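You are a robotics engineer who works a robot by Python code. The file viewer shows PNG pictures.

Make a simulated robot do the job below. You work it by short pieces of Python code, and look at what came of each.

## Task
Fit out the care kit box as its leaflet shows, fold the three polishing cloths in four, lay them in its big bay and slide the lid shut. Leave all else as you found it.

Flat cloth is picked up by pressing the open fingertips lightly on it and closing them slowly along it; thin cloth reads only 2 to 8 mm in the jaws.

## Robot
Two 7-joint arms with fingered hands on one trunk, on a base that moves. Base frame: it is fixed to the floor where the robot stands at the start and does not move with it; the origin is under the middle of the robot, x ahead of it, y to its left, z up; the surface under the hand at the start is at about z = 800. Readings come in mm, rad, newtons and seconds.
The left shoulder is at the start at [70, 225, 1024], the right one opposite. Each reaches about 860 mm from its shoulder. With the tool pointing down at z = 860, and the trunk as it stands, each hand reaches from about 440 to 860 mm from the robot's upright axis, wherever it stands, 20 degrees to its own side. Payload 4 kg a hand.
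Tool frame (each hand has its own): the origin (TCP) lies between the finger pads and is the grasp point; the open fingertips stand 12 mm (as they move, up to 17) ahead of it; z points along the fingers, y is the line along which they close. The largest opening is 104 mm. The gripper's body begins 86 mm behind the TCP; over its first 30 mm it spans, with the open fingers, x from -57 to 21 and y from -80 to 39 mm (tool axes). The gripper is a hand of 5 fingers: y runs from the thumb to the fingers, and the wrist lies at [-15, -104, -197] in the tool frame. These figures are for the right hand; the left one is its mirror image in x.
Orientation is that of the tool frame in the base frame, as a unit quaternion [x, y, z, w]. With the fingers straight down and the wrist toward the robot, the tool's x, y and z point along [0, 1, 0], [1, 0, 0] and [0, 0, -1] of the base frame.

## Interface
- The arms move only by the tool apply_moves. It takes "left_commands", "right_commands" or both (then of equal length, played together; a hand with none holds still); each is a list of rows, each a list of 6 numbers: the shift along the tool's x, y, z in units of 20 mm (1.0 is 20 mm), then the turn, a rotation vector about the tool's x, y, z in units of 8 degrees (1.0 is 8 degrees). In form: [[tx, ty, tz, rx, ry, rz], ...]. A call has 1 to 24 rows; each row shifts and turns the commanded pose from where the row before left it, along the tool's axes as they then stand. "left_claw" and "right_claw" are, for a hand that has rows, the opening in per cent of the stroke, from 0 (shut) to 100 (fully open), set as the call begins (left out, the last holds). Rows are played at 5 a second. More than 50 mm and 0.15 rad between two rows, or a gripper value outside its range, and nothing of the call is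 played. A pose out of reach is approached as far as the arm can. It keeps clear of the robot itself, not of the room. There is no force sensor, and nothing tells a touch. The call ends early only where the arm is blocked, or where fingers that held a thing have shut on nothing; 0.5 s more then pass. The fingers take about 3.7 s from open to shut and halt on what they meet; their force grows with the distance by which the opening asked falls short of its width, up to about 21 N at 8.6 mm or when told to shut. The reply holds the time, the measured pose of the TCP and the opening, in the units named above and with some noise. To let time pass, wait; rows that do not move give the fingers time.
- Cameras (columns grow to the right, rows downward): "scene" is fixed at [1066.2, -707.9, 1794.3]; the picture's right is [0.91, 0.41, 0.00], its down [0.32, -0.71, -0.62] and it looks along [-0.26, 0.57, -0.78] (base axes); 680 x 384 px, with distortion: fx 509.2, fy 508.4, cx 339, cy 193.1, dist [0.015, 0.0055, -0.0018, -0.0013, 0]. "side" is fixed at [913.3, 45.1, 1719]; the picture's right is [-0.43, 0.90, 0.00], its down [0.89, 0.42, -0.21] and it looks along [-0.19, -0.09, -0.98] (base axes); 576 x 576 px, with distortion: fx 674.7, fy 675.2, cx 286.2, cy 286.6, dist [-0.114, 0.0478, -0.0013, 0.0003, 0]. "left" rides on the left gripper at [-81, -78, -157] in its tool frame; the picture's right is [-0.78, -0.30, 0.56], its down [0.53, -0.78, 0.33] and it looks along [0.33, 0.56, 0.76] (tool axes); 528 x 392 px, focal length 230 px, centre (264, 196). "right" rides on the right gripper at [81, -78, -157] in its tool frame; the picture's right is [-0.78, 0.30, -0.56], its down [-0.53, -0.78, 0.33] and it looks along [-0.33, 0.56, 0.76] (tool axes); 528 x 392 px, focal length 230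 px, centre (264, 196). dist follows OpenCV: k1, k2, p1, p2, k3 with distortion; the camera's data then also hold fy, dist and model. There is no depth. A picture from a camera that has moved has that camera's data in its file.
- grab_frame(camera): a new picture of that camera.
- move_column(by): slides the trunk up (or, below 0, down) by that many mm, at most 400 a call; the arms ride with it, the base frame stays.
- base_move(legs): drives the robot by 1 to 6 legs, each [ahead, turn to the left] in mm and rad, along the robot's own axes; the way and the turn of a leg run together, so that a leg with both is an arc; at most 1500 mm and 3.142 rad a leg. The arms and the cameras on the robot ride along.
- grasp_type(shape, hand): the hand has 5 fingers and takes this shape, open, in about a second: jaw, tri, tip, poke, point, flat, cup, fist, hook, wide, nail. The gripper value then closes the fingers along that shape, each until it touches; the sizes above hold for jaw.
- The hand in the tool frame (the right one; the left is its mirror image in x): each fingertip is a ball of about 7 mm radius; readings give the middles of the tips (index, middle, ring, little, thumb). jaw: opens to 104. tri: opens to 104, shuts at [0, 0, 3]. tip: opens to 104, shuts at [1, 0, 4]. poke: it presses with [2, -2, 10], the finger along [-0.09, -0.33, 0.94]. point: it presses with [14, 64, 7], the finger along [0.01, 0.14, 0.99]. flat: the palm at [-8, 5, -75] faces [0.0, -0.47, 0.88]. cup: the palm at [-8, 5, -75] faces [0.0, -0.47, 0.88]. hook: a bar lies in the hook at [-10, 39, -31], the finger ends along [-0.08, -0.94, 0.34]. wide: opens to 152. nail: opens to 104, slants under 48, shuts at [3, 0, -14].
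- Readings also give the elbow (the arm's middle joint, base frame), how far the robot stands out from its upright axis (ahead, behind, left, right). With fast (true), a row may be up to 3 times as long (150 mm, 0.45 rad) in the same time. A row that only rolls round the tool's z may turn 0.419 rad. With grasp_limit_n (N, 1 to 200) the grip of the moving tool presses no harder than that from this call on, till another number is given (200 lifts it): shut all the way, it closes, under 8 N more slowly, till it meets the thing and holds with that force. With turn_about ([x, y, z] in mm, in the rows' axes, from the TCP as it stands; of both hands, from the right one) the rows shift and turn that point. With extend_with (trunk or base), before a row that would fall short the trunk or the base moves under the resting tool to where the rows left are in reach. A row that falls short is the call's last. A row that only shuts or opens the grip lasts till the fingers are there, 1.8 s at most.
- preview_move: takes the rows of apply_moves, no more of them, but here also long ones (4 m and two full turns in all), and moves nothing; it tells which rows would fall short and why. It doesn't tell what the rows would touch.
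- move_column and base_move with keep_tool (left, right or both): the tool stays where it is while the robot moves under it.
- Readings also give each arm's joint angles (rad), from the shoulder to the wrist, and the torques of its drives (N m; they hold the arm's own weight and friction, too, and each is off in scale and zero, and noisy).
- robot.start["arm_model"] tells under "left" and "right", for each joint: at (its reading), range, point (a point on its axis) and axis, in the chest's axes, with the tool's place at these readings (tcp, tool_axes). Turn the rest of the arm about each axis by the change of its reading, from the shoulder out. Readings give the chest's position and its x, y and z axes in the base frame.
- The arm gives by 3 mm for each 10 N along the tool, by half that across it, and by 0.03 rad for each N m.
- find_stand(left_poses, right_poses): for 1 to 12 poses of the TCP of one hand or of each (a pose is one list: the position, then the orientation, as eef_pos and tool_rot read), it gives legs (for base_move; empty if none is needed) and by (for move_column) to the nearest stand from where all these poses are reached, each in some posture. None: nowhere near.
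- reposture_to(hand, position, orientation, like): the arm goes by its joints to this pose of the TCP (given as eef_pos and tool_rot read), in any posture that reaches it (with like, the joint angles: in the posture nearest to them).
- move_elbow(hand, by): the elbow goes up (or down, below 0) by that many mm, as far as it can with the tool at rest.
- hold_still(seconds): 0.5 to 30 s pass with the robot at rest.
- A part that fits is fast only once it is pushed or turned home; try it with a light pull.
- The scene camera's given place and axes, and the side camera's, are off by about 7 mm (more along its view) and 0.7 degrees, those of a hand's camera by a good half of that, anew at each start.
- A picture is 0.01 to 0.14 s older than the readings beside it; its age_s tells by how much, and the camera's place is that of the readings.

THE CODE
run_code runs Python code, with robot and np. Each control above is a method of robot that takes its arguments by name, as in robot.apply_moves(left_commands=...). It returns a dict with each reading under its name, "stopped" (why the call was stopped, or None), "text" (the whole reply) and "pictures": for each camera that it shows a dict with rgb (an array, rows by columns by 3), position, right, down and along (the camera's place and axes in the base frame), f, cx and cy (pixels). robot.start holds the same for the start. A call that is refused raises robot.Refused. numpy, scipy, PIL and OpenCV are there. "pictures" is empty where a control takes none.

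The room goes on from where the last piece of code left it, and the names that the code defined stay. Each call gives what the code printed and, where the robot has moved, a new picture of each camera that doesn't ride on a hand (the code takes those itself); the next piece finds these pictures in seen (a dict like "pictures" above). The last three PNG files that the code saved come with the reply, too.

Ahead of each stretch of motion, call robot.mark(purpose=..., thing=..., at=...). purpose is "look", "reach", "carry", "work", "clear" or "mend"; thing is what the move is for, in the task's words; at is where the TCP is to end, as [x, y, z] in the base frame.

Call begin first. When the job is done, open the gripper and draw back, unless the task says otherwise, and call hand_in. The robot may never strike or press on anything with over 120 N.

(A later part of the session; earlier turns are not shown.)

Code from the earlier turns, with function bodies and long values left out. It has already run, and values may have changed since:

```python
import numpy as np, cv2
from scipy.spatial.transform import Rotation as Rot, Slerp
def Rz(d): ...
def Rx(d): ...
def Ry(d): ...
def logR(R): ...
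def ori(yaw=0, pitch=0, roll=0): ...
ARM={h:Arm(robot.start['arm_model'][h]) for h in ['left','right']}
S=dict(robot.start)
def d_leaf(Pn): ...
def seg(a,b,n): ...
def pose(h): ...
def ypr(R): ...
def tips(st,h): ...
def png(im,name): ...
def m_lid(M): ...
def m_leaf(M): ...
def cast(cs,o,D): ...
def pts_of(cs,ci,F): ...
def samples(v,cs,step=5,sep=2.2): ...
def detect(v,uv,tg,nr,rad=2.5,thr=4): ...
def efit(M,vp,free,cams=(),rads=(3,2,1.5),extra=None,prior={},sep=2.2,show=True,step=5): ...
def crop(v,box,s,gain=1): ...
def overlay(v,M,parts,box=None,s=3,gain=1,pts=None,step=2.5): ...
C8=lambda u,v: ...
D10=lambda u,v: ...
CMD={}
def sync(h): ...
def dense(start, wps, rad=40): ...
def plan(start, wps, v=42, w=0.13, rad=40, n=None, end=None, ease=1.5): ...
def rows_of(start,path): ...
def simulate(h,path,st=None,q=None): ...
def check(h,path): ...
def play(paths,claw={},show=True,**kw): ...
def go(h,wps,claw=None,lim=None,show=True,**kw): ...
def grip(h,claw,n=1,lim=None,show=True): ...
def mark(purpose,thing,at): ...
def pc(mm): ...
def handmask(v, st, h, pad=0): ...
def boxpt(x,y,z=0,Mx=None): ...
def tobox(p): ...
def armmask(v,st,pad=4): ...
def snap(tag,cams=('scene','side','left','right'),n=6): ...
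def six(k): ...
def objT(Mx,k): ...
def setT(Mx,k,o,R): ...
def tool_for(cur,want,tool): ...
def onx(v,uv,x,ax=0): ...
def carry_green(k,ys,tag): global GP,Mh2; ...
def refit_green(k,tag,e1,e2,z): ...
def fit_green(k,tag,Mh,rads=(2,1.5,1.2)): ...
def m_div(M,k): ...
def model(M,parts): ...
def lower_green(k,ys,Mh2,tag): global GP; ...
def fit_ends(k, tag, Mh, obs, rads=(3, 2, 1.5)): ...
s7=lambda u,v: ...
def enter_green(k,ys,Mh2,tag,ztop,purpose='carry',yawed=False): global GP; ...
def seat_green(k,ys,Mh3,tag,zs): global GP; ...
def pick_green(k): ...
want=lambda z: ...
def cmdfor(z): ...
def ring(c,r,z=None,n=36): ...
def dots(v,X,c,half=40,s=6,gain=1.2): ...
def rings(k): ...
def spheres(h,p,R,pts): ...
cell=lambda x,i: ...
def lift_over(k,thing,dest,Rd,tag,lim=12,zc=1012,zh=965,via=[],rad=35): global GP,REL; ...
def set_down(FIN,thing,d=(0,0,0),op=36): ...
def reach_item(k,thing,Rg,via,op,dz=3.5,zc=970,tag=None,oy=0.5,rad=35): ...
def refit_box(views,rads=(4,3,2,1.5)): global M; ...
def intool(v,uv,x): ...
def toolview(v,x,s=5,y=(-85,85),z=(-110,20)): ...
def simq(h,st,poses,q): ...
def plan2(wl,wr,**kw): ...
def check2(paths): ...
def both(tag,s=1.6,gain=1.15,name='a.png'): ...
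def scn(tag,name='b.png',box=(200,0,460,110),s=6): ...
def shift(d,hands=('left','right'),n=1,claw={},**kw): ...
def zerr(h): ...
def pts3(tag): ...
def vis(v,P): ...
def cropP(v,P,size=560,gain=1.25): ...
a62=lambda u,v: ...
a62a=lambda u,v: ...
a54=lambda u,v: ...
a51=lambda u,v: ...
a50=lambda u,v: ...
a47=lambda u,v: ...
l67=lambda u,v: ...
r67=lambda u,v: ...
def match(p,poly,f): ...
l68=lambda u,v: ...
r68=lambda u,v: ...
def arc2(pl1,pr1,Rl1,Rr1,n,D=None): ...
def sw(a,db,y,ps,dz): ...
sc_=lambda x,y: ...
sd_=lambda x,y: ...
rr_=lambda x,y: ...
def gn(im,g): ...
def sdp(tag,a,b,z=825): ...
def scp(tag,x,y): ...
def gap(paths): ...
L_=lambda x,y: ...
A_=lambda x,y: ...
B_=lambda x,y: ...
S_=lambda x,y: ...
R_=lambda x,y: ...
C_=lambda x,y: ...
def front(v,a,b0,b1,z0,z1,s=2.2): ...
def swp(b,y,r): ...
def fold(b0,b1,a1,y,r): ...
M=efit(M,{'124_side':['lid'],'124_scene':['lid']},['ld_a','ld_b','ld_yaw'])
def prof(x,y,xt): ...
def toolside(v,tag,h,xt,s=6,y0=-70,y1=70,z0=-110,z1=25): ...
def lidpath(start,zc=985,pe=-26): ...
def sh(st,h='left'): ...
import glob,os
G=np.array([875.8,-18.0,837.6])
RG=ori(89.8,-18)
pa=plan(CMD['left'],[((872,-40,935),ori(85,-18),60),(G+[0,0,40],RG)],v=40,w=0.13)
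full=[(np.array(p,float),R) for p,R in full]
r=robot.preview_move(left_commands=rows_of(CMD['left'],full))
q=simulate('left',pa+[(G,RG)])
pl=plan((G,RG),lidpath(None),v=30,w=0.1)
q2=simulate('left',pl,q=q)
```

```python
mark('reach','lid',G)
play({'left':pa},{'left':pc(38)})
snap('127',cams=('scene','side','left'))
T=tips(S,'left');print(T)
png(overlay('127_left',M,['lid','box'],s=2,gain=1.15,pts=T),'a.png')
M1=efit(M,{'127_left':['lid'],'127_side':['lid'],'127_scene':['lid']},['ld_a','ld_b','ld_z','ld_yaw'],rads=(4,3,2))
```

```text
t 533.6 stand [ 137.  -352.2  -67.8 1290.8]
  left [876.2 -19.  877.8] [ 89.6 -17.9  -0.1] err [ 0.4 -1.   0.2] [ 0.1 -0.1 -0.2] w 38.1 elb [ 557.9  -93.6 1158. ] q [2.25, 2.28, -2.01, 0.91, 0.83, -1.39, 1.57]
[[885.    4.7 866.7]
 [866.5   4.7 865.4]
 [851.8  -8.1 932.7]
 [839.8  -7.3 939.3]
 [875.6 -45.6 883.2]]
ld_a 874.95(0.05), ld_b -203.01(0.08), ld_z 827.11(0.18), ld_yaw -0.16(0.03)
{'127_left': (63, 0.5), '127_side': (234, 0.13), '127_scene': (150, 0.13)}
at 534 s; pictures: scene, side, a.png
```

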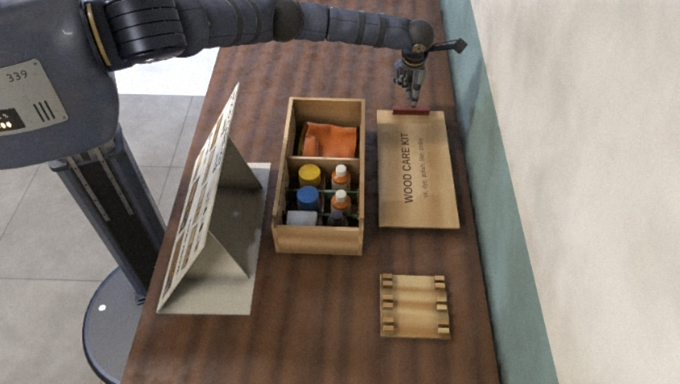

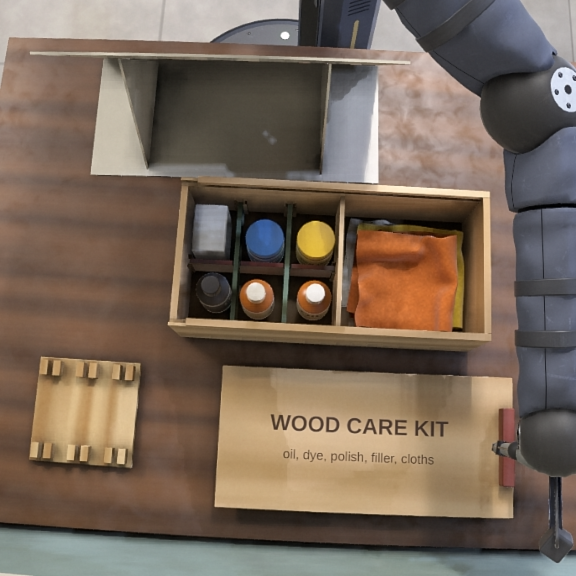

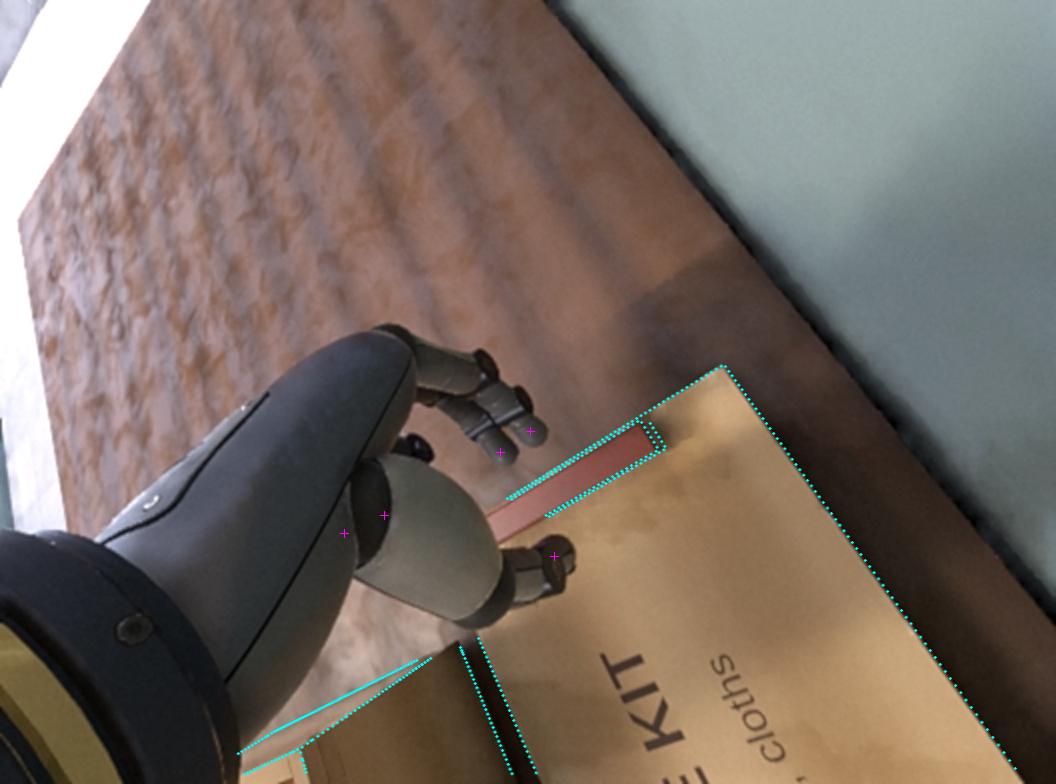

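```python
M=M1
G=np.array([875.4,-17.6,836.8]);RG=ori(89.85,-18)
mark('reach','lid',G)
go('left',[(G,RG)],v=20,end=(8,8))
print(tips(S,'left')[[0,1,4]])
grip('left',0,n=2,lim=200)
print(tips(S,'left')[[0,1,4]], S['left_fingertips'])
snap('128',cams=('scene','side','left'))
T=tips(S,'left')
png(overlay('128_left',M,['lid'],box=(150,130,450,340),s=3.5,gain=1.15,pts=T),'a.png')
M1=efit(M,{'128_left':['lid'],'128_side':['lid'],'128_scene':['lid']},['ld_a','ld_b','ld_z','ld_yaw','ld_rx','ld_ry'],rads=(4,3,2))
```

```text
t 534.9 stand [ 137.3 -352.1  -67.8 1290.8]
  left [876.2 -19.  836.2] [ 89.5 -18.   -0.1] err [ 0.8 -1.4 -0.6] [ 0.  -0.1 -0.4] w 38.1 elb [ 566.2 -110.  1142. ] q [2.37, 2.27, -2.11, 0.78, 0.8, -1.29, 1.54]
[[885.    4.7 825.1]
 [866.5   4.7 823.8]
 [875.5 -45.6 841.7]]
t 536.8 stand [ 137.2 -352.1  -67.8 1290.8]
  left [876.3 -18.5 836.5] [ 89.5 -17.4  -0.1] err [ 0.9 -0.9 -0.3] [ 0.6 -0.1 -0.3] w 16.7 elb [ 566.2 -110.  1142. ] q [2.36, 2.27, -2.12, 0.78, 0.8, -1.29, 1.55]
[[885.1  -8.  830.8]
 [866.9  -6.4 829.3]
 [876.6 -36.2 839.2]] [[-8.7, 11.8, 2.3], [9.5, 13.6, 3.3], [24.7, -7.2, -61.4], [36.1, -7.3, -66.5], [-0.4, -17.7, 2.7]]
ld_a 874.65(0.06), ld_b -205.00(0.13), ld_z 828.38(0.31), ld_yaw -0.26(0.02), ld_rx -0.46(0.14), ld_ry -0.67(0.17)
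{'128_left': (56, 0.39), '128_side': (210, 0.13), '128_scene': (137, 0.13)}
at 537 s; pictures: scene, side, a.png
```

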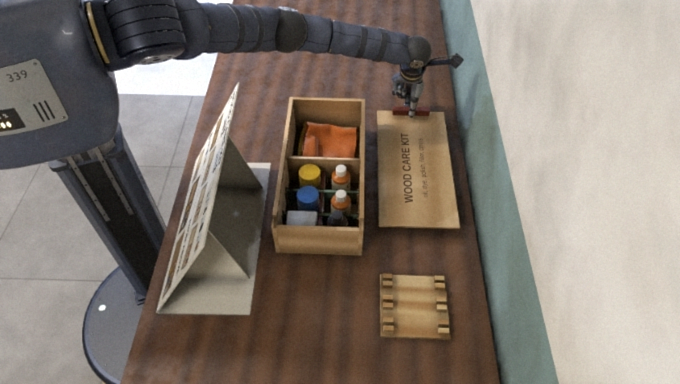

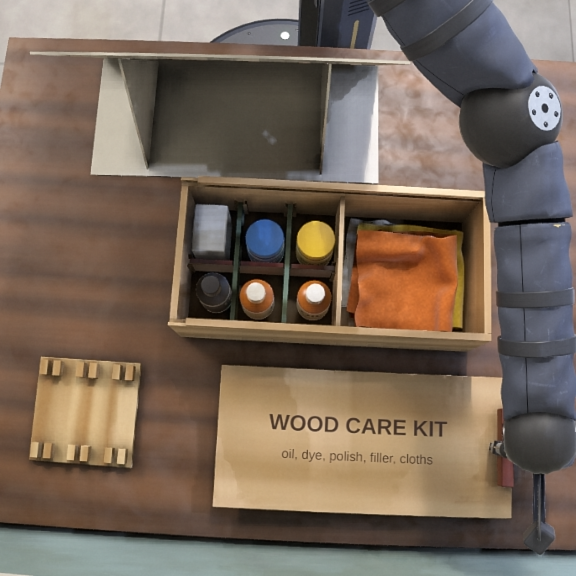

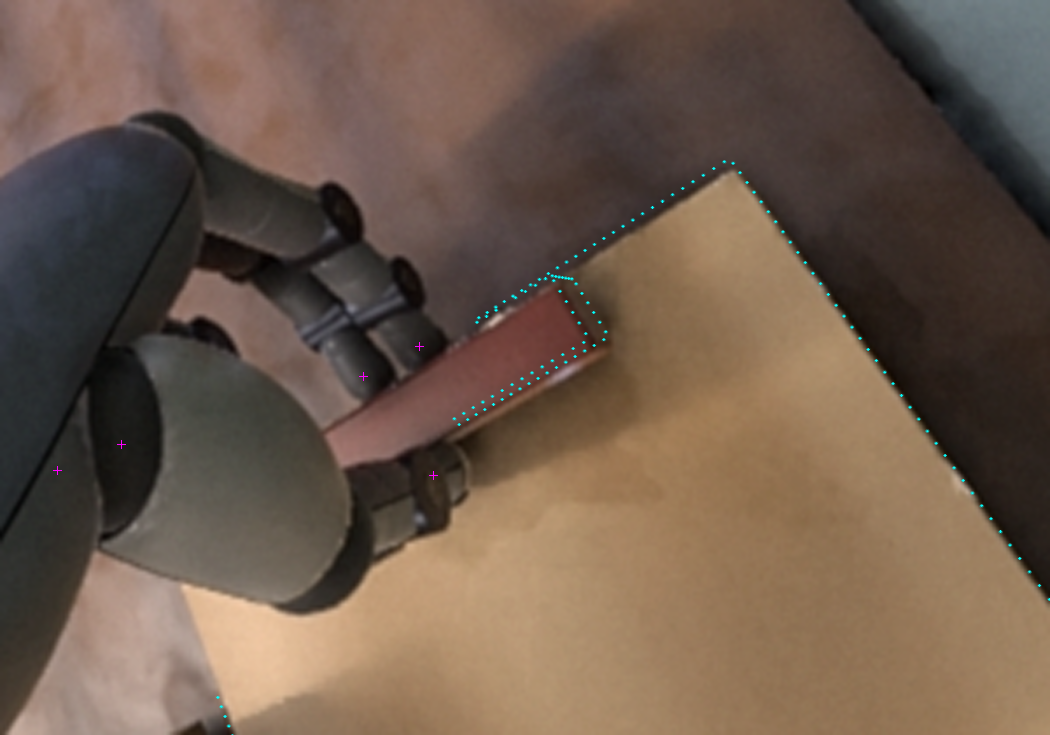

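```python
M=M1
mark('carry','lid',(643,-838,935))
go('left',[(G+[0,0,22],ori(89.85,-20))],v=8)
print(tips(S,'left')[[0,1,4]], S['left_fingertips'])
snap('129',cams=('scene','side','left'))
T=tips(S,'left')
png(np.hstack([overlay('129_scene',M,['lid'],box=(340,60,500,260),s=4),cv2.resize(overlay('129_left',M,['lid'],s=2,gain=1.15,pts=T),(1078,800))]),'a.png')
```

```text
t 538.3 stand [ 137.8 -352.1  -67.8 1290.8]
  left [876.3 -18.5 858.3] [ 89.7 -20.    0.1] err [ 0.9 -0.9 -0.5] [ 0.   0.  -0.2] w 14.6 elb [ 563.3 -101.3 1150. ] q [2.31, 2.27, -2.04, 0.82, 0.84, -1.34, 1.52]
[[883.9  -9.2 851.5]
 [868.3  -6.6 850. ]
 [876.6 -36.  861.8]] [[-7.6, 11.1, 3.2], [8.1, 14.0, 3.8], [25.5, -5.1, -65.0], [36.8, -5.8, -71.2], [-0.4, -17.7, 2.7]]
at 538 s; pictures: scene, side, a.png
```

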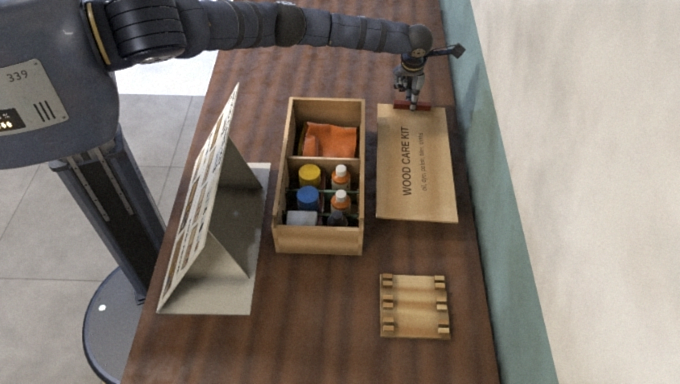

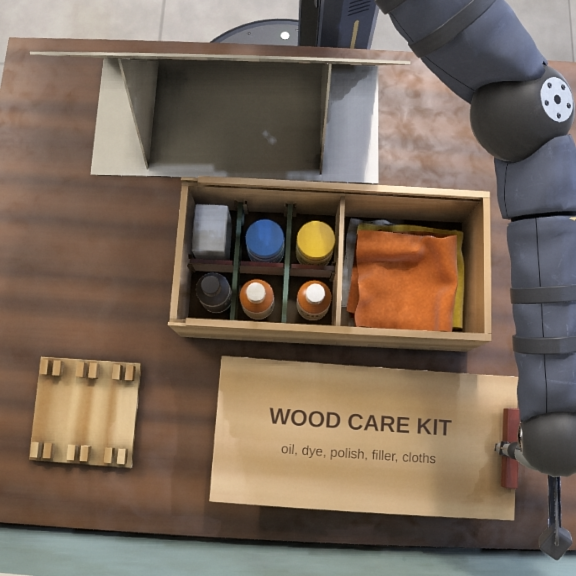

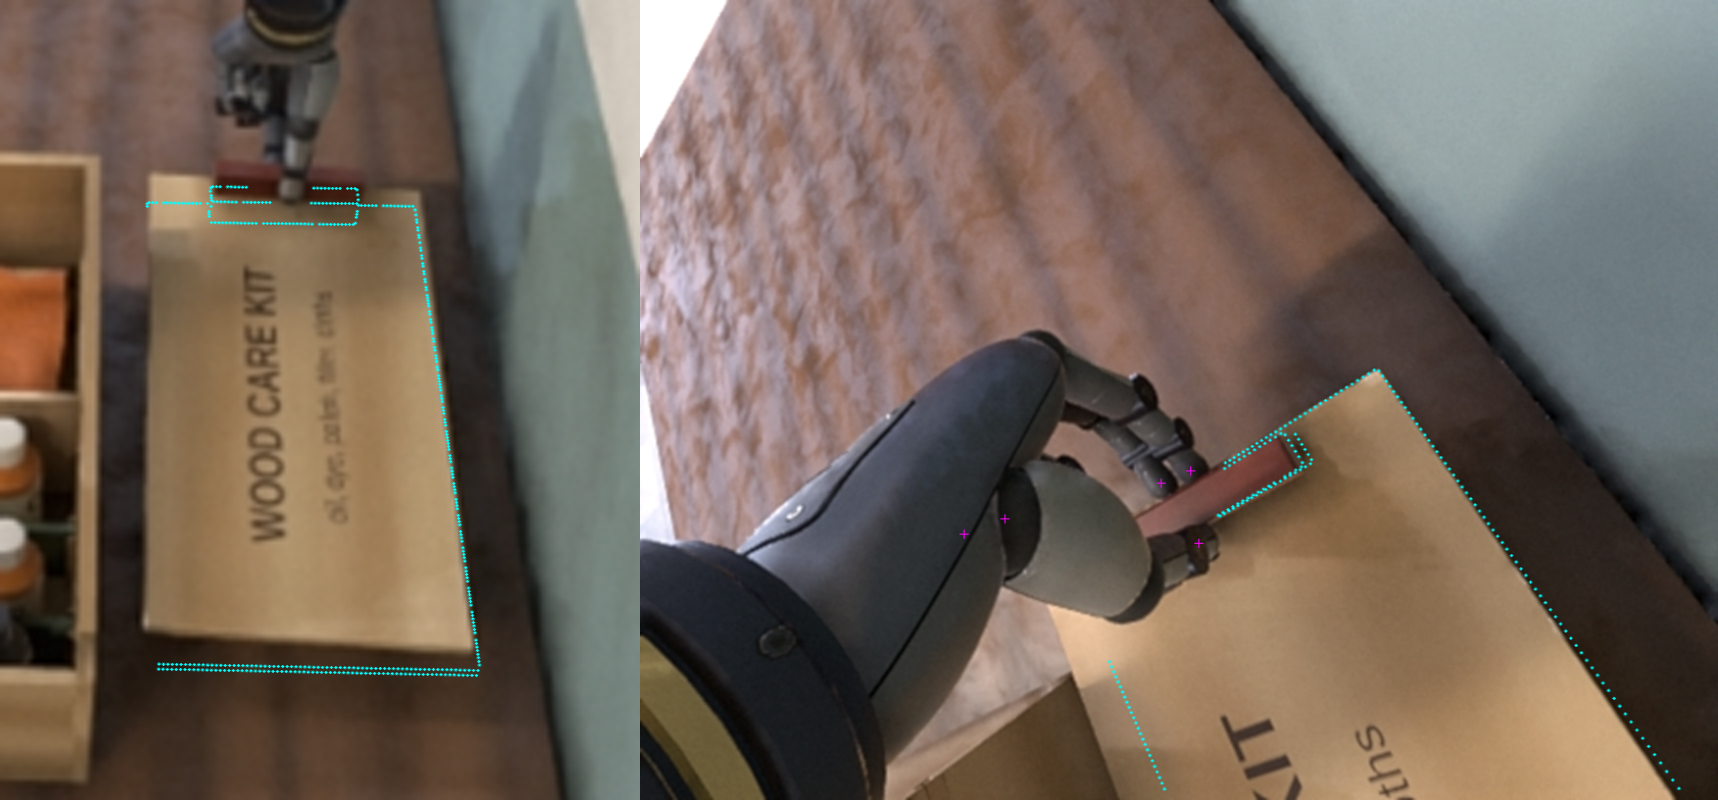

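```python
FR=['ld_a','ld_b','ld_z','ld_yaw','ld_rx','ld_ry']
def ldT(Mx): return np.array([Mx['ld_a'],Mx['ld_b'],Mx['ld_z']]),Rz(Mx['ld_yaw'])@Rx(Mx['ld_rx'])@Ry(Mx['ld_ry'])
def ldset(Mx,o,R):
    e=Rot.from_matrix(R).as_euler('ZXY',degrees=True);N=dict(Mx);N.update(ld_a=o[0],ld_b=o[1],ld_z=o[2],ld_yaw=e[0],ld_rx=e[1],ld_ry=e[2]);return N
def ldcorn(Mx):
    o,R=ldT(Mx);w=Mx['ld_W']/2;l=Mx['ld_L']/2
    return np.array([o+R@np.array(c) for c in [(-w,-l,0),(w,-l,0),(w,l,0),(-w,l,0)]])
def inhand(Mx,tp=None):
    p,R=tp or pose('left');o,Rl=ldT(Mx);return R.T@(o-p),R.T@Rl
M1=dict(M);M1.update(ld_z=849,ld_a=871,ld_yaw=-1.0,ld_ry=3,ld_rx=0)
M1=efit(M1,{'129_side':['lid'],'129_scene':['lid']},FR,rads=(6,4,3,2))
M1=efit(M1,{'129_left':['lid'],'129_side':['lid'],'129_scene':['lid']},FR,rads=(3,2,1.5))
print(ldcorn(M1))
png(np.hstack([overlay('129_scene',M1,['lid'],box=(340,60,500,260),s=4),cv2.resize(overlay('129_left',M1,['lid'],s=2,gain=1.15,pts=T),(1078,800))]),'a.png')
o,R=ldT(M1);print('tips in lid frame',(T[[0,1,4]]-o)@R-[0,M['ld_L']/2,0])
```

```text
ld_a 870.66(0.07), ld_b -204.99(0.12), ld_z 852.75(0.37), ld_yaw -1.69(0.03), ld_rx -1.64(0.15), ld_ry 1.89(0.26)
{'129_side': (223, 0.12), '129_scene': (135, 0.13)}
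ld_a 870.50(0.06), ld_b -205.04(0.11), ld_z 852.53(0.31), ld_yaw -1.64(0.03), ld_rx -1.61(0.14), ld_ry 1.60(0.15)
{'129_left': (52, 0.24), '129_side': (223, 0.13), '129_scene': (133, 0.13)}
[[ 773.6 -396.1  860.5]
 [ 956.4 -401.4  855.4]
 [ 967.5  -14.   844.5]
 [ 784.6   -8.7  849.6]]
tips in lid frame [[  7.7   2.3   4.7]
 [ -8.    4.5   2.8]
 [  0.9 -25.1  14.1]]
at 538 s; pictures: a.png
```

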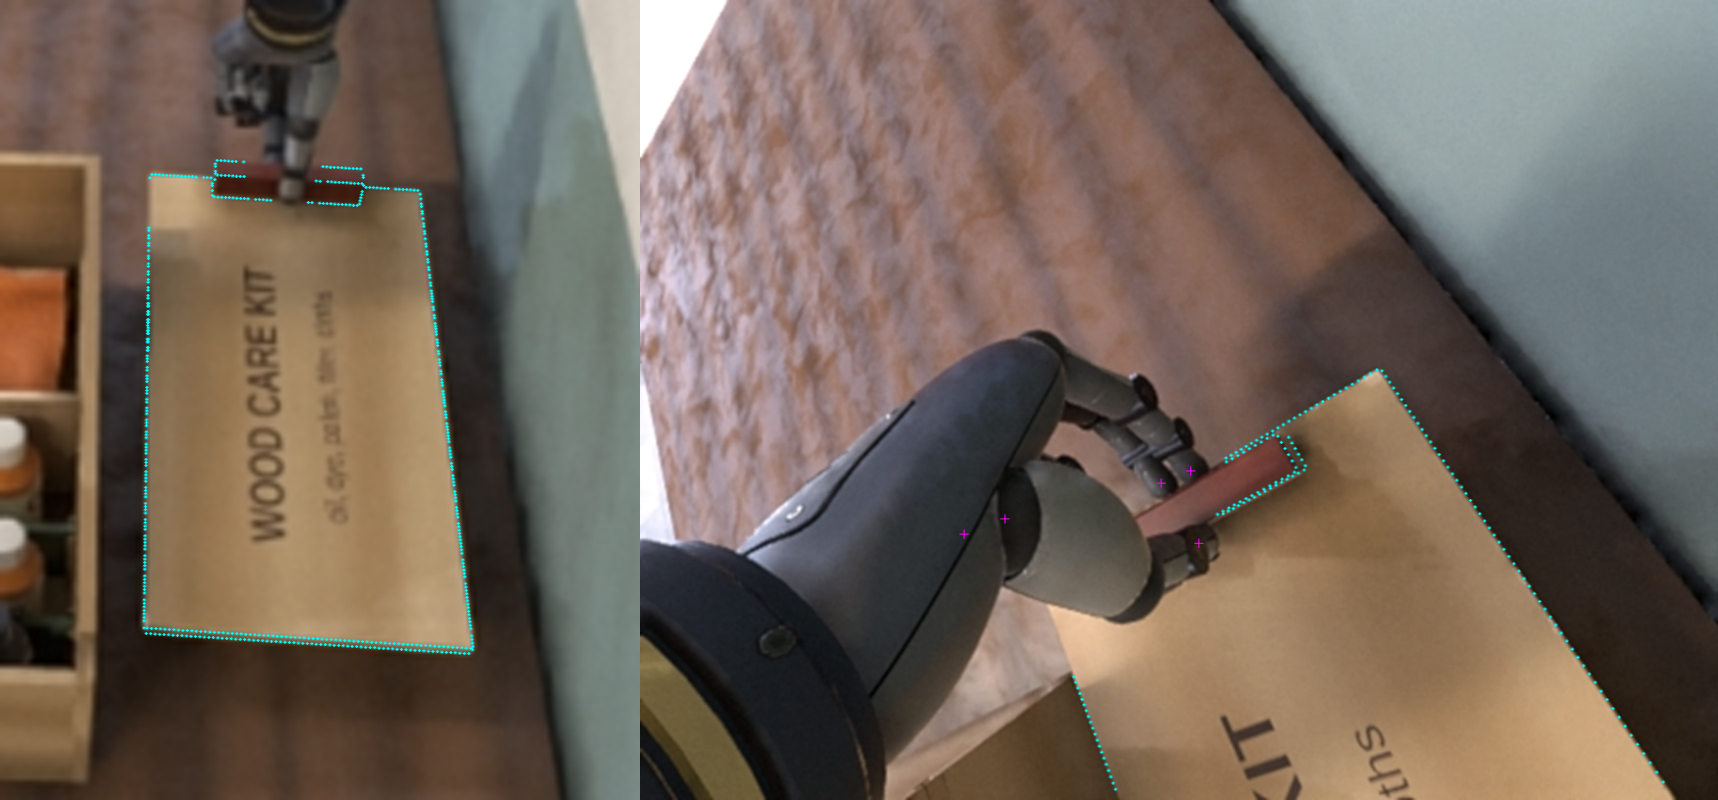

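```python
M=M1;H0=inhand(M);print(H0[0],np.degrees(logR(H0[1])))
go('left',[((878,-24,962),ori(90,-20))],v=22)
print(S['left_fingertips'])
def meas(tag,H,cams=('scene','side','left'),rads=(5,3,2,1.5),show=True):
    snap(tag,cams=cams,n=5);p,R=pose('left');Mx=ldset(M,p+R@H[0],R@H[1])
    Mx=efit(Mx,{tag+'_'+c:['lid'] for c in cams},FR,rads=rads,show=show)
    Hn=inhand(Mx);print('in hand',Hn[0],'change',Hn[0]-H[0],np.degrees(logR(H[1].T@Hn[1])))
    print(ldcorn(Mx));o,Rl=ldT(Mx);print('tips in lid frame',((tips(S,'left')[[0,1,4]]-o)@Rl-[0,M['ld_L']/2,0]).round(1).tolist())
    return Mx,Hn
M1,H1=meas('130',H0)
png(np.hstack([overlay('130_scene',M1,['lid'],box=(340,20,500,220),s=4),cv2.resize(overlay('130_left',M1,['lid'],s=2,gain=1.15),(1078,800))]),'a.png')
```

```text
[   4.6 -173.4   69.1] [   1.6 -175.9   28.4]
t 540.2 stand [ 137.9 -351.9  -67.8 1290.8]
  left [879.2 -24.9 961.6] [ 89.6 -19.9   0. ] err [ 1.2 -0.9 -0.4] [ 0.1  0.  -0.4] w 14.5 elb [ 553.5  -75.5 1189.1] q [2.09, 2.27, -1.78, 1.05, 0.89, -1.57, 1.56]
[[-7.7, 11.5, 3.4], [8.1, 14.0, 3.8], [24.5, -3.5, -66.5], [36.8, -5.8, -71.2], [-0.4, -17.7, 2.7]]
ld_a 873.53(0.06), ld_b -211.40(0.11), ld_z 957.55(0.26), ld_yaw -1.53(0.02), ld_rx -2.06(0.12), ld_ry 3.06(0.16)
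{'130_scene': (133, 0.12), '130_side': (232, 0.14), '130_left': (50, 0.61)}
in hand [   4.5 -174.    67.4] change [-0.1 -0.5 -1.7] [-0.5  1.5  0.1]
[[ 777.  -402.4  969.4]
 [ 959.7 -407.7  959.7]
 [ 970.   -20.4  945.7]
 [ 787.4  -15.1  955.4]]
tips in lid frame [[8.0, 2.5, 4.4], [-7.8, 4.5, 2.4], [0.8, -25.2, 13.7]]
at 540 s; pictures: scene, side, a.png
```

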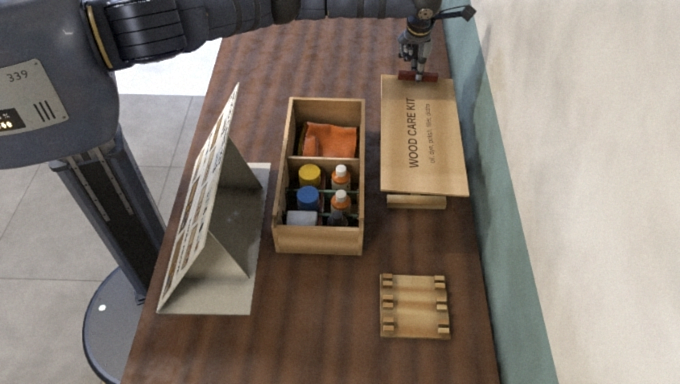

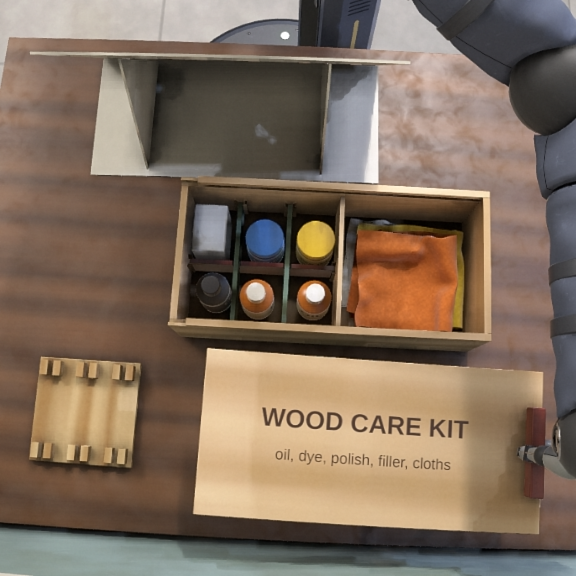

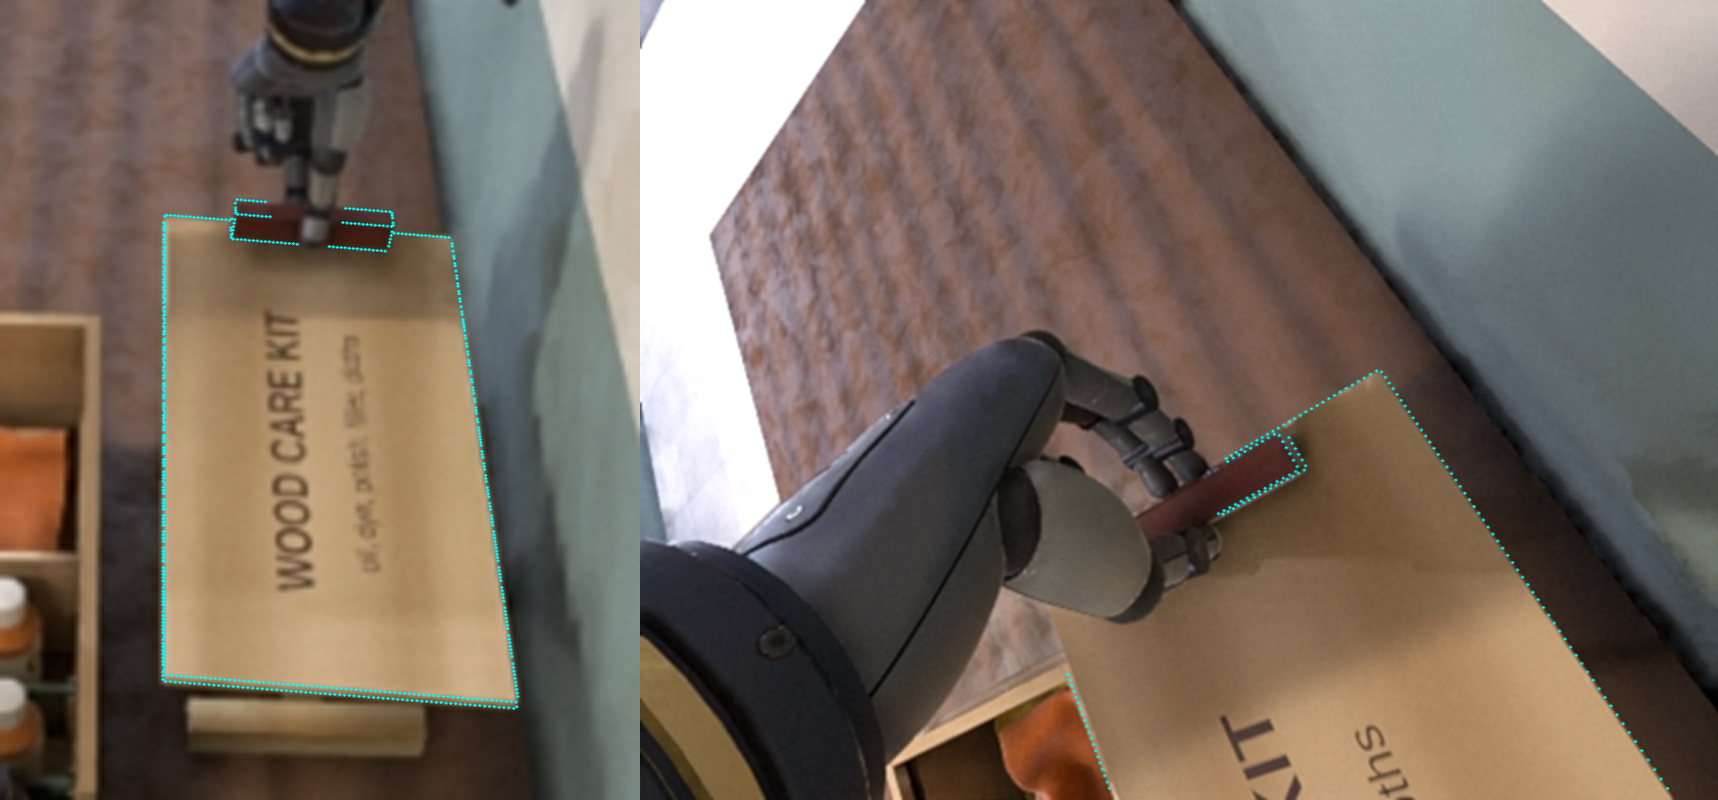

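```python
M=M1;H=H1
def lid_at(ylead,ztop,x=0,nose=0,dyaw=0,roll=0):
    # lid pose whose leading edge centre is at box-local (x,ylead), top face height ztop there; nose>0 : leading edge higher than handle end
    R=Rz(M['bx_yaw']+180+dyaw)@Rx(-nose)@Ry(roll);pe=boxpt(x,ylead,ztop-M['zt']);return pe+R@np.array([0,M['ld_L']/2,0]),R
def tool_of(lp,H): R=lp[1]@H[1].T;return lp[0]-R@H[0],R
E=tool_of(lid_at(-198.6-18,925),H);print(E[0],ypr(E[1]))
wp=[((886,-150,975),ori(48,-19.5),80),((890,-330,978),ori(0,-19.5),80),((855,-570,975),ori(-46,-19.5),80),((745,-765,962),ori(-74,-19,-1.5),60),E]
pl=plan(CMD['left'],wp,v=32,w=0.1,ease=2.5)
def lidpts(tp,H,n=12):
    p,R=tp;o,Rl=p+R@H[0],R@H[1];w=M['ld_W']/2;l=M['ld_L']/2
    c=np.array([(-w,-l,-5),(w,-l,-5),(w,l,-5),(-w,l,-5),(-w,-l,-5)]);return np.vstack([seg(c[i],c[i+1],n) for i in range(4)])@Rl.T+o
for i,tp in enumerate(pl):
    X=lidpts(tp,H)
    if i%3==0 or i==len(pl)-1: print(i,tp[0].round(),ypr(tp[1]).round(),'a %.0f..%.0f zmin %.0f leaf %.0f'%(X[:,0].min(),X[:,0].max(),X[:,2].min(),d_leaf(X).min()))
check('left',pl)
```

```text
[ 642.5 -857.3  935.8] [-90.5 -17.9  -3.2]
0 [878. -27. 962.] [ 89. -20.  -0.] a 771..969 zmin 942 leaf 319
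3 [881. -71. 967.] [ 74. -20.  -0.] a 683..970 zmin 946 leaf 236
6 [ 884. -124.  972.] [ 57. -20.  -0.] a 596..963 zmin 951 leaf 157
9 [ 886. -181.  975.] [ 40. -20.  -0.] a 534..949 zmin 954 leaf 102
12 [ 888. -242.  977.] [ 23. -20.   0.] a 501..929 zmin 956 leaf 73
15 [ 888. -308.  977.] [  6. -19.   0.] a 501..903 zmin 957 leaf 72
18 [ 882. -386.  977.] [-11. -20.  -0.] a 491..907 zmin 956 leaf 68
21 [ 869. -474.  976.] [-28. -20.  -0.] a 492..920 zmin 955 leaf 70
24 [ 851. -559.  974.] [-45. -20.  -0.] a 520..922 zmin 954 leaf 95
27 [ 812. -645.  970.] [-57. -19.  -1.] a 533..894 zmin 950 leaf 108
30 [ 765. -728.  964.] [-69. -19.  -1.] a 548..854 zmin 945 leaf 124
33 [ 706. -800.  952.] [-80. -19.  -2.] a 555..798 zmin 935 leaf 138
36 [ 647. -853.  937.] [-90. -18.  -3.] a 555..739 zmin 921 leaf 147
37 [ 642. -857.  936.] [-90. -18.  -3.] a 551..738 zmin 920 leaf 147
sim left rows 38 ikerr 0.000 leaflet 107 swivel 71..124 (end 122) reach 586 limit 0.03 q [1.6, 0.55, -2.18, 0.96, 2.06, -0.78, -0.12]
preview: every row is in reach
at 540 s; pictures: scene, side
```

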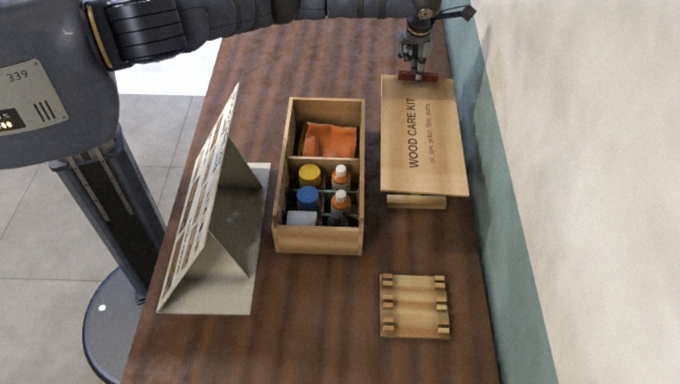

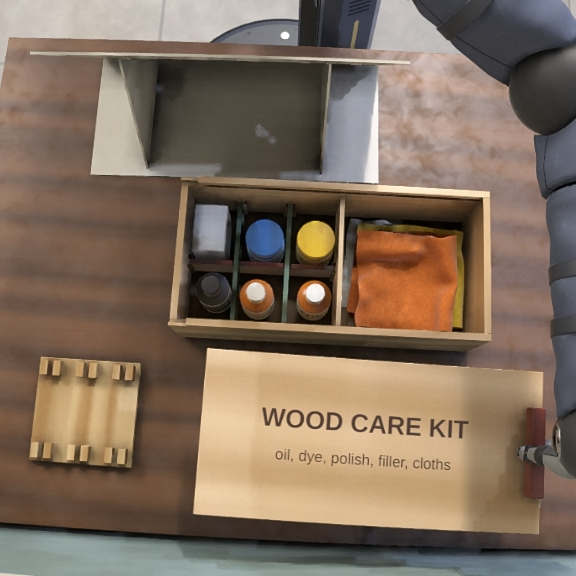

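```python
wp=[((892,-150,975),ori(48,-19.5),80),((900,-330,978),ori(0,-19.5),80),((862,-570,975),ori(-46,-19.5),80),((745,-765,964),ori(-74,-19,-1.5),60),E]
pl=plan(CMD['left'],wp,v=34,w=0.1,ease=2.5)
print(len(pl),min(lidpts(tp,H)[:,0].min() for tp in pl),max(lidpts(tp,H)[:,0].max() for tp in pl))
mark('carry','lid',E[0])
k=20
ok=play({'left':pl[:k]})
print(S['left_fingertips'])
M1,H1=meas('131',H)
```

```text
38 495.9210083843343 971.7264655283873
t 544.7 stand [ 137.7 -351.7  -67.8 1290. ]
  left [ 888.3 -407.2  976.8] [-15.  -19.5  -0.7] err [ 0.3 -1.5 -0.3] [-0.6  0.1 -0.2] w 13.9 elb [ 648.9 -158.5 1238. ] q [2.16, 1.85, -2.25, 1.48, 1.25, -1.2, 0.66]
[[-7.9, 12.6, 3.6], [9.0, 14.5, 2.4], [24.5, -3.5, -66.5], [36.8, -5.8, -71.2], [-1.6, -15.5, 3.3]]
ld_a 707.92(0.11), ld_b -364.44(0.12), ld_z 968.92(0.18), ld_yaw -103.27(0.03), ld_rx -1.47(0.08), ld_ry 5.99(0.18)
{'131_scene': (114, 0.12), '131_side': (115, 0.12), '131_left': (47, 0.37)}
in hand [  -4.5 -172.1   69.3] change [-8.9  1.9  1.9] [-0.1  3.5  2.7]
[[ 540.4 -231.4  983.5]
 [ 498.2 -408.5  964.4]
 [ 875.4 -497.4  954.4]
 [ 917.7 -320.4  973.5]]
tips in lid frame [[7.9, 1.9, 6.3], [-8.9, 4.6, 4.9], [-0.1, -24.5, 14.4]]
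at 545 s; pictures: scene, side
```

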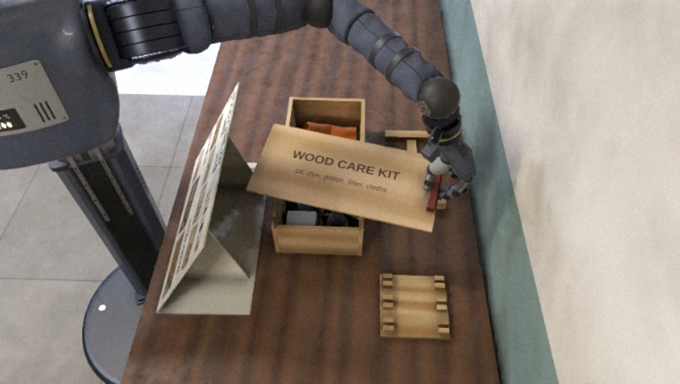

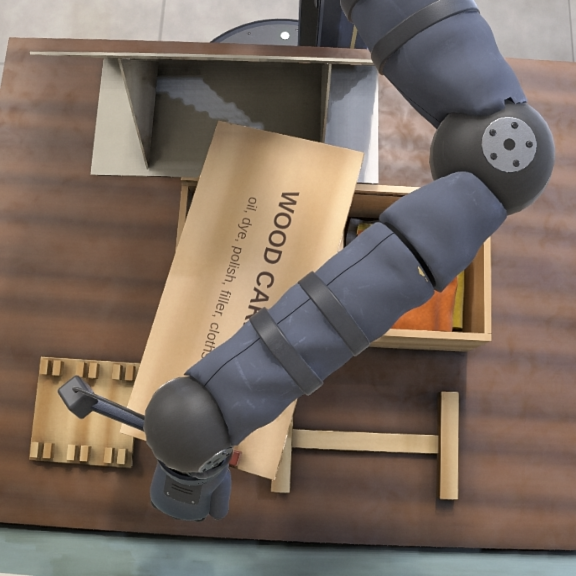

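```python
M=M1;H=H1
E=tool_of(lid_at(-198.6-18,928),H);print(E[0],ypr(E[1]))
wp=[((858,-575,976),ori(-46,-19.3,-3),80),((745,-765,966),ori(-75,-19,-5.5),60),E]
pl=plan(CMD['left'],wp,v=32,w=0.09,ease=3)
print(len(pl),[ (int(lidpts(tp,H)[:,0].min()),int(lidpts(tp,H)[:,2].min())) for tp in pl])
if check('left',pl):
    mark('carry','lid',E[0])
    play({'left':pl})
    print(S['left_fingertips'])
    M1,H1=meas('132',H)
```

```text
[ 643.7 -856.1  940.6] [-94.2 -17.7  -6.9]
20 [(497, 948), (495, 949), (493, 949), (494, 950), (498, 950), (503, 951), (509, 951), (514, 951), (517, 950), (519, 949), (522, 948), (526, 947), (531, 946), (540, 944), (541, 940), (543, 936), (547, 930), (551, 926), (554, 923), (551, 923)]
sim left rows 20 ikerr 0.000 leaflet 151 swivel 90..122 (end 119) reach 594 limit 0.08 q [1.57, 0.56, -2.12, 0.9, 2.15, -0.84, -0.27]
preview: every row is in reach
t 549.7 stand [ 137.5 -352.6  -67.8 1290.7]
  left [ 642.7 -857.2  941.2] [-94.2 -17.5  -7.3] err [-1.  -1.1  0.6] [-0.2  0.3  0.1] w 15.3 elb [ 635.2 -529.8 1261. ] q [1.49, 0.59, -1.92, 0.9, 1.97, -0.9, -0.22]
[[-7.9, 12.6, 3.6], [11.6, 15.7, 3.3], [24.5, -3.5, -66.5], [36.8, -5.8, -71.2], [0.3, -15.6, 2.4]]
ld_a 645.85(0.13), ld_b -672.25(0.27), ld_z 925.92(0.30), ld_yaw 179.46(0.04), ld_rx 0.90(0.20), ld_ry -0.42(0.39)
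{'132_scene': (101, 0.13), '132_side': (28, 0.26), '132_left': (49, 0.12)}
in hand [  -1.6 -171.5   70.9] change [2.9 0.6 1.7] [ 0.7 -0.1 -0.1]
[[ 739.2 -479.3  922.2]
 [ 556.2 -477.6  923.5]
 [ 552.5 -865.2  929.6]
 [ 735.5 -866.9  928.3]]
tips in lid frame [[10.4, 1.9, 5.9], [-8.8, 5.4, 3.0], [0.5, -24.2, 15.0]]
at 550 s; pictures: scene, side
```

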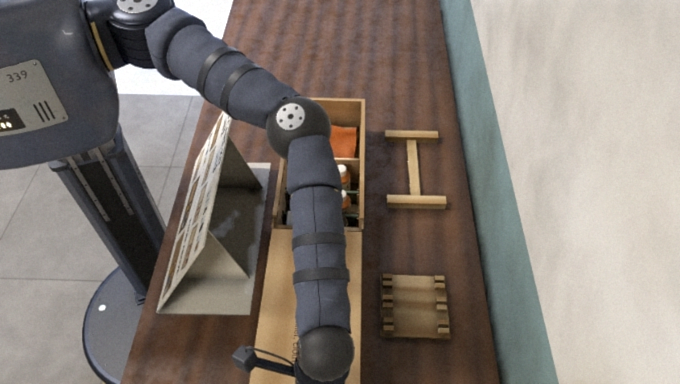

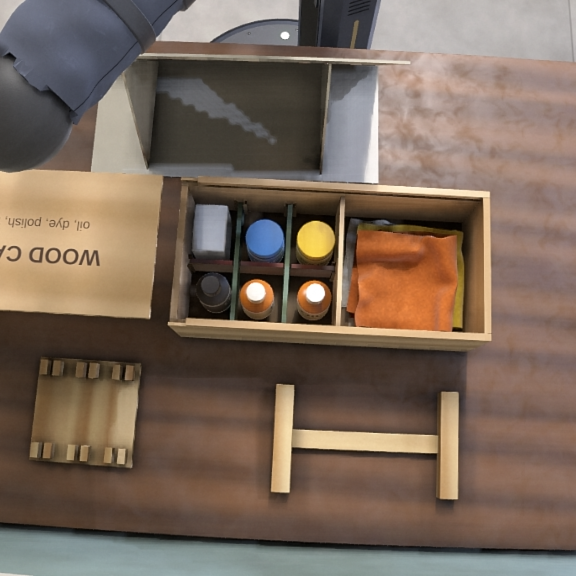

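```python
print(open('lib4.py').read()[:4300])
png(overlay('132_side',M1,['lid','box'],box=(60,140,260,360),s=5),'a.png')
png(np.hstack([overlay('132_scene',M1,['lid','box'],box=(245,190,385,290),s=6),crop('132_scene',(245,190,385,290),6)]),'b.png')
png(overlay('132_left',M1,['lid'],s=2,gain=1.15,pts=tips(S,'left')),'c.png')
```

```text
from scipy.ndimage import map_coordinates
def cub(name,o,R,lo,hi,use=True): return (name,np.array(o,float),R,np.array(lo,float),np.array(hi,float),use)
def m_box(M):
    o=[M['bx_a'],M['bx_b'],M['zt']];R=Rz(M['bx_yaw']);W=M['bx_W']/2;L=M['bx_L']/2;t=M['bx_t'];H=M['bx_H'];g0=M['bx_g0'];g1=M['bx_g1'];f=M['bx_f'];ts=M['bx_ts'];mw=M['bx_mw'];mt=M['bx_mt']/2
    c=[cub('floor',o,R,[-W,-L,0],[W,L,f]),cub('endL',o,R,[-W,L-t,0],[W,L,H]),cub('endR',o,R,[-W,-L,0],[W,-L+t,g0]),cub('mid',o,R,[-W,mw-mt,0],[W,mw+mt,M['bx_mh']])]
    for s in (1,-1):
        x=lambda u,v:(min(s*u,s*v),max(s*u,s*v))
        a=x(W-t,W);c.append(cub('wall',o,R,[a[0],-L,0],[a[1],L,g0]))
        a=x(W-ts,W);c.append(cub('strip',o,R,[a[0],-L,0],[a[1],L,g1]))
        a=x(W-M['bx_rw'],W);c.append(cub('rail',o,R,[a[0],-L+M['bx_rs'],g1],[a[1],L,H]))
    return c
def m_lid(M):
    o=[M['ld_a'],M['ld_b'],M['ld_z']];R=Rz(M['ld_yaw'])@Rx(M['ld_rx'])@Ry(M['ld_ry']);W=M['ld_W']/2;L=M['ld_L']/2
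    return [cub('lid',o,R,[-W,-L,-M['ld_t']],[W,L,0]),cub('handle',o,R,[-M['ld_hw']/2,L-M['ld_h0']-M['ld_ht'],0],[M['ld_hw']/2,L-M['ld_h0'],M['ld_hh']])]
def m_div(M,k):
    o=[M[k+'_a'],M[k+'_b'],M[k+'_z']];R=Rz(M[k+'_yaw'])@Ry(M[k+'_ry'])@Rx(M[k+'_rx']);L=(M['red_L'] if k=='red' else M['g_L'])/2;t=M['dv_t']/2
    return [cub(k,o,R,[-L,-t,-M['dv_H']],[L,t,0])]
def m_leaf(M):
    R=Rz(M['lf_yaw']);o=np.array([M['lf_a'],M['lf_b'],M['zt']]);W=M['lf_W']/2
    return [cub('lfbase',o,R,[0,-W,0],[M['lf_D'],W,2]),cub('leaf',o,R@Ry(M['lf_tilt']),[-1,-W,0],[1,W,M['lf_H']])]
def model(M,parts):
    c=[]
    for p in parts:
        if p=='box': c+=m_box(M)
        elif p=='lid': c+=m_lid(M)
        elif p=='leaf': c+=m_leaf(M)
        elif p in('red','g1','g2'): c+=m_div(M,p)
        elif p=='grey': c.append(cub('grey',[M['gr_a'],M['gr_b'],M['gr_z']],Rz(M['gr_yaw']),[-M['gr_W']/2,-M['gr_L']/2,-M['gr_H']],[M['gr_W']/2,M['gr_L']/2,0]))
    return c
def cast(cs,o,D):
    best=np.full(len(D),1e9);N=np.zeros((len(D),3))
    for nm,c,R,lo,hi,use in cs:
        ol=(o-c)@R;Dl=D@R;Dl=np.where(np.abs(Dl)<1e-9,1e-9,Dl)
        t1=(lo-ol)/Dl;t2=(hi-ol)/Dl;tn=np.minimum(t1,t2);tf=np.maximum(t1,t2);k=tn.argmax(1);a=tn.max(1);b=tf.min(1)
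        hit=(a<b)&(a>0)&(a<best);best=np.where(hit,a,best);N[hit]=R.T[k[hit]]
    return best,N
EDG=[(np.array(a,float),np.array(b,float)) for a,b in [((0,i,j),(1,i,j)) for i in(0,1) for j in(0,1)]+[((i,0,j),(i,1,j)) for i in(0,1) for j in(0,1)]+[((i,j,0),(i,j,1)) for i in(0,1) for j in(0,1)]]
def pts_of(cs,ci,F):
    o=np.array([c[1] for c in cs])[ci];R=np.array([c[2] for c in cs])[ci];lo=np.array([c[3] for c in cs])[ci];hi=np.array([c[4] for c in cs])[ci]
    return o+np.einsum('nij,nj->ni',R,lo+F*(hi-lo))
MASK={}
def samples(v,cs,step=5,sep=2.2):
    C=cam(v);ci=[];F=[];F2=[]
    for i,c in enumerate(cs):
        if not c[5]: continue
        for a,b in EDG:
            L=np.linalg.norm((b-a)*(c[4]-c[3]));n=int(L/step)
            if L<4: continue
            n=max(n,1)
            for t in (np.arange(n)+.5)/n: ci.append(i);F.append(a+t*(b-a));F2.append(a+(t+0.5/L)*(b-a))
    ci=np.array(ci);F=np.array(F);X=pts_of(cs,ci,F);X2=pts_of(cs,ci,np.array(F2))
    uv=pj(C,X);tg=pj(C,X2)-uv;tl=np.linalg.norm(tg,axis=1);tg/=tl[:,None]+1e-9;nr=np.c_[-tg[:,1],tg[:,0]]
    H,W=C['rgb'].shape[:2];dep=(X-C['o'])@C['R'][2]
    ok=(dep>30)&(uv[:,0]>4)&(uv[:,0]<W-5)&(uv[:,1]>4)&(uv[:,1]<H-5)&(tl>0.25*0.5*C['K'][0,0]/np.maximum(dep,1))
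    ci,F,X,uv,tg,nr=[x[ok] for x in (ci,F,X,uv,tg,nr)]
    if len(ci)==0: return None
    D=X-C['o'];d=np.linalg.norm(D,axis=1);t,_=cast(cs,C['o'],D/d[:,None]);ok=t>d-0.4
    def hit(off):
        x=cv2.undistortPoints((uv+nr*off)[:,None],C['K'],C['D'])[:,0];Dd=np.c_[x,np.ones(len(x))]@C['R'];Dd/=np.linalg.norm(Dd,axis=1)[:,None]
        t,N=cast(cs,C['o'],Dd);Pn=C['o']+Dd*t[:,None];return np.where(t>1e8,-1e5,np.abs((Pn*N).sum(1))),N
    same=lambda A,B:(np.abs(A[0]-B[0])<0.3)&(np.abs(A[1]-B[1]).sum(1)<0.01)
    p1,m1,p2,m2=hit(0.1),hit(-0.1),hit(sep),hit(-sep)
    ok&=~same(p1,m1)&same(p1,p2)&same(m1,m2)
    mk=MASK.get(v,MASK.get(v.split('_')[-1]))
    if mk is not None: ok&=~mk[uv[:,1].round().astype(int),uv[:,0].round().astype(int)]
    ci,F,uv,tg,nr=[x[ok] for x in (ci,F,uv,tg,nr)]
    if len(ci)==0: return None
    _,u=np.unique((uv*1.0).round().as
at 550 s; pictures: a.png, b.png, c.png
```

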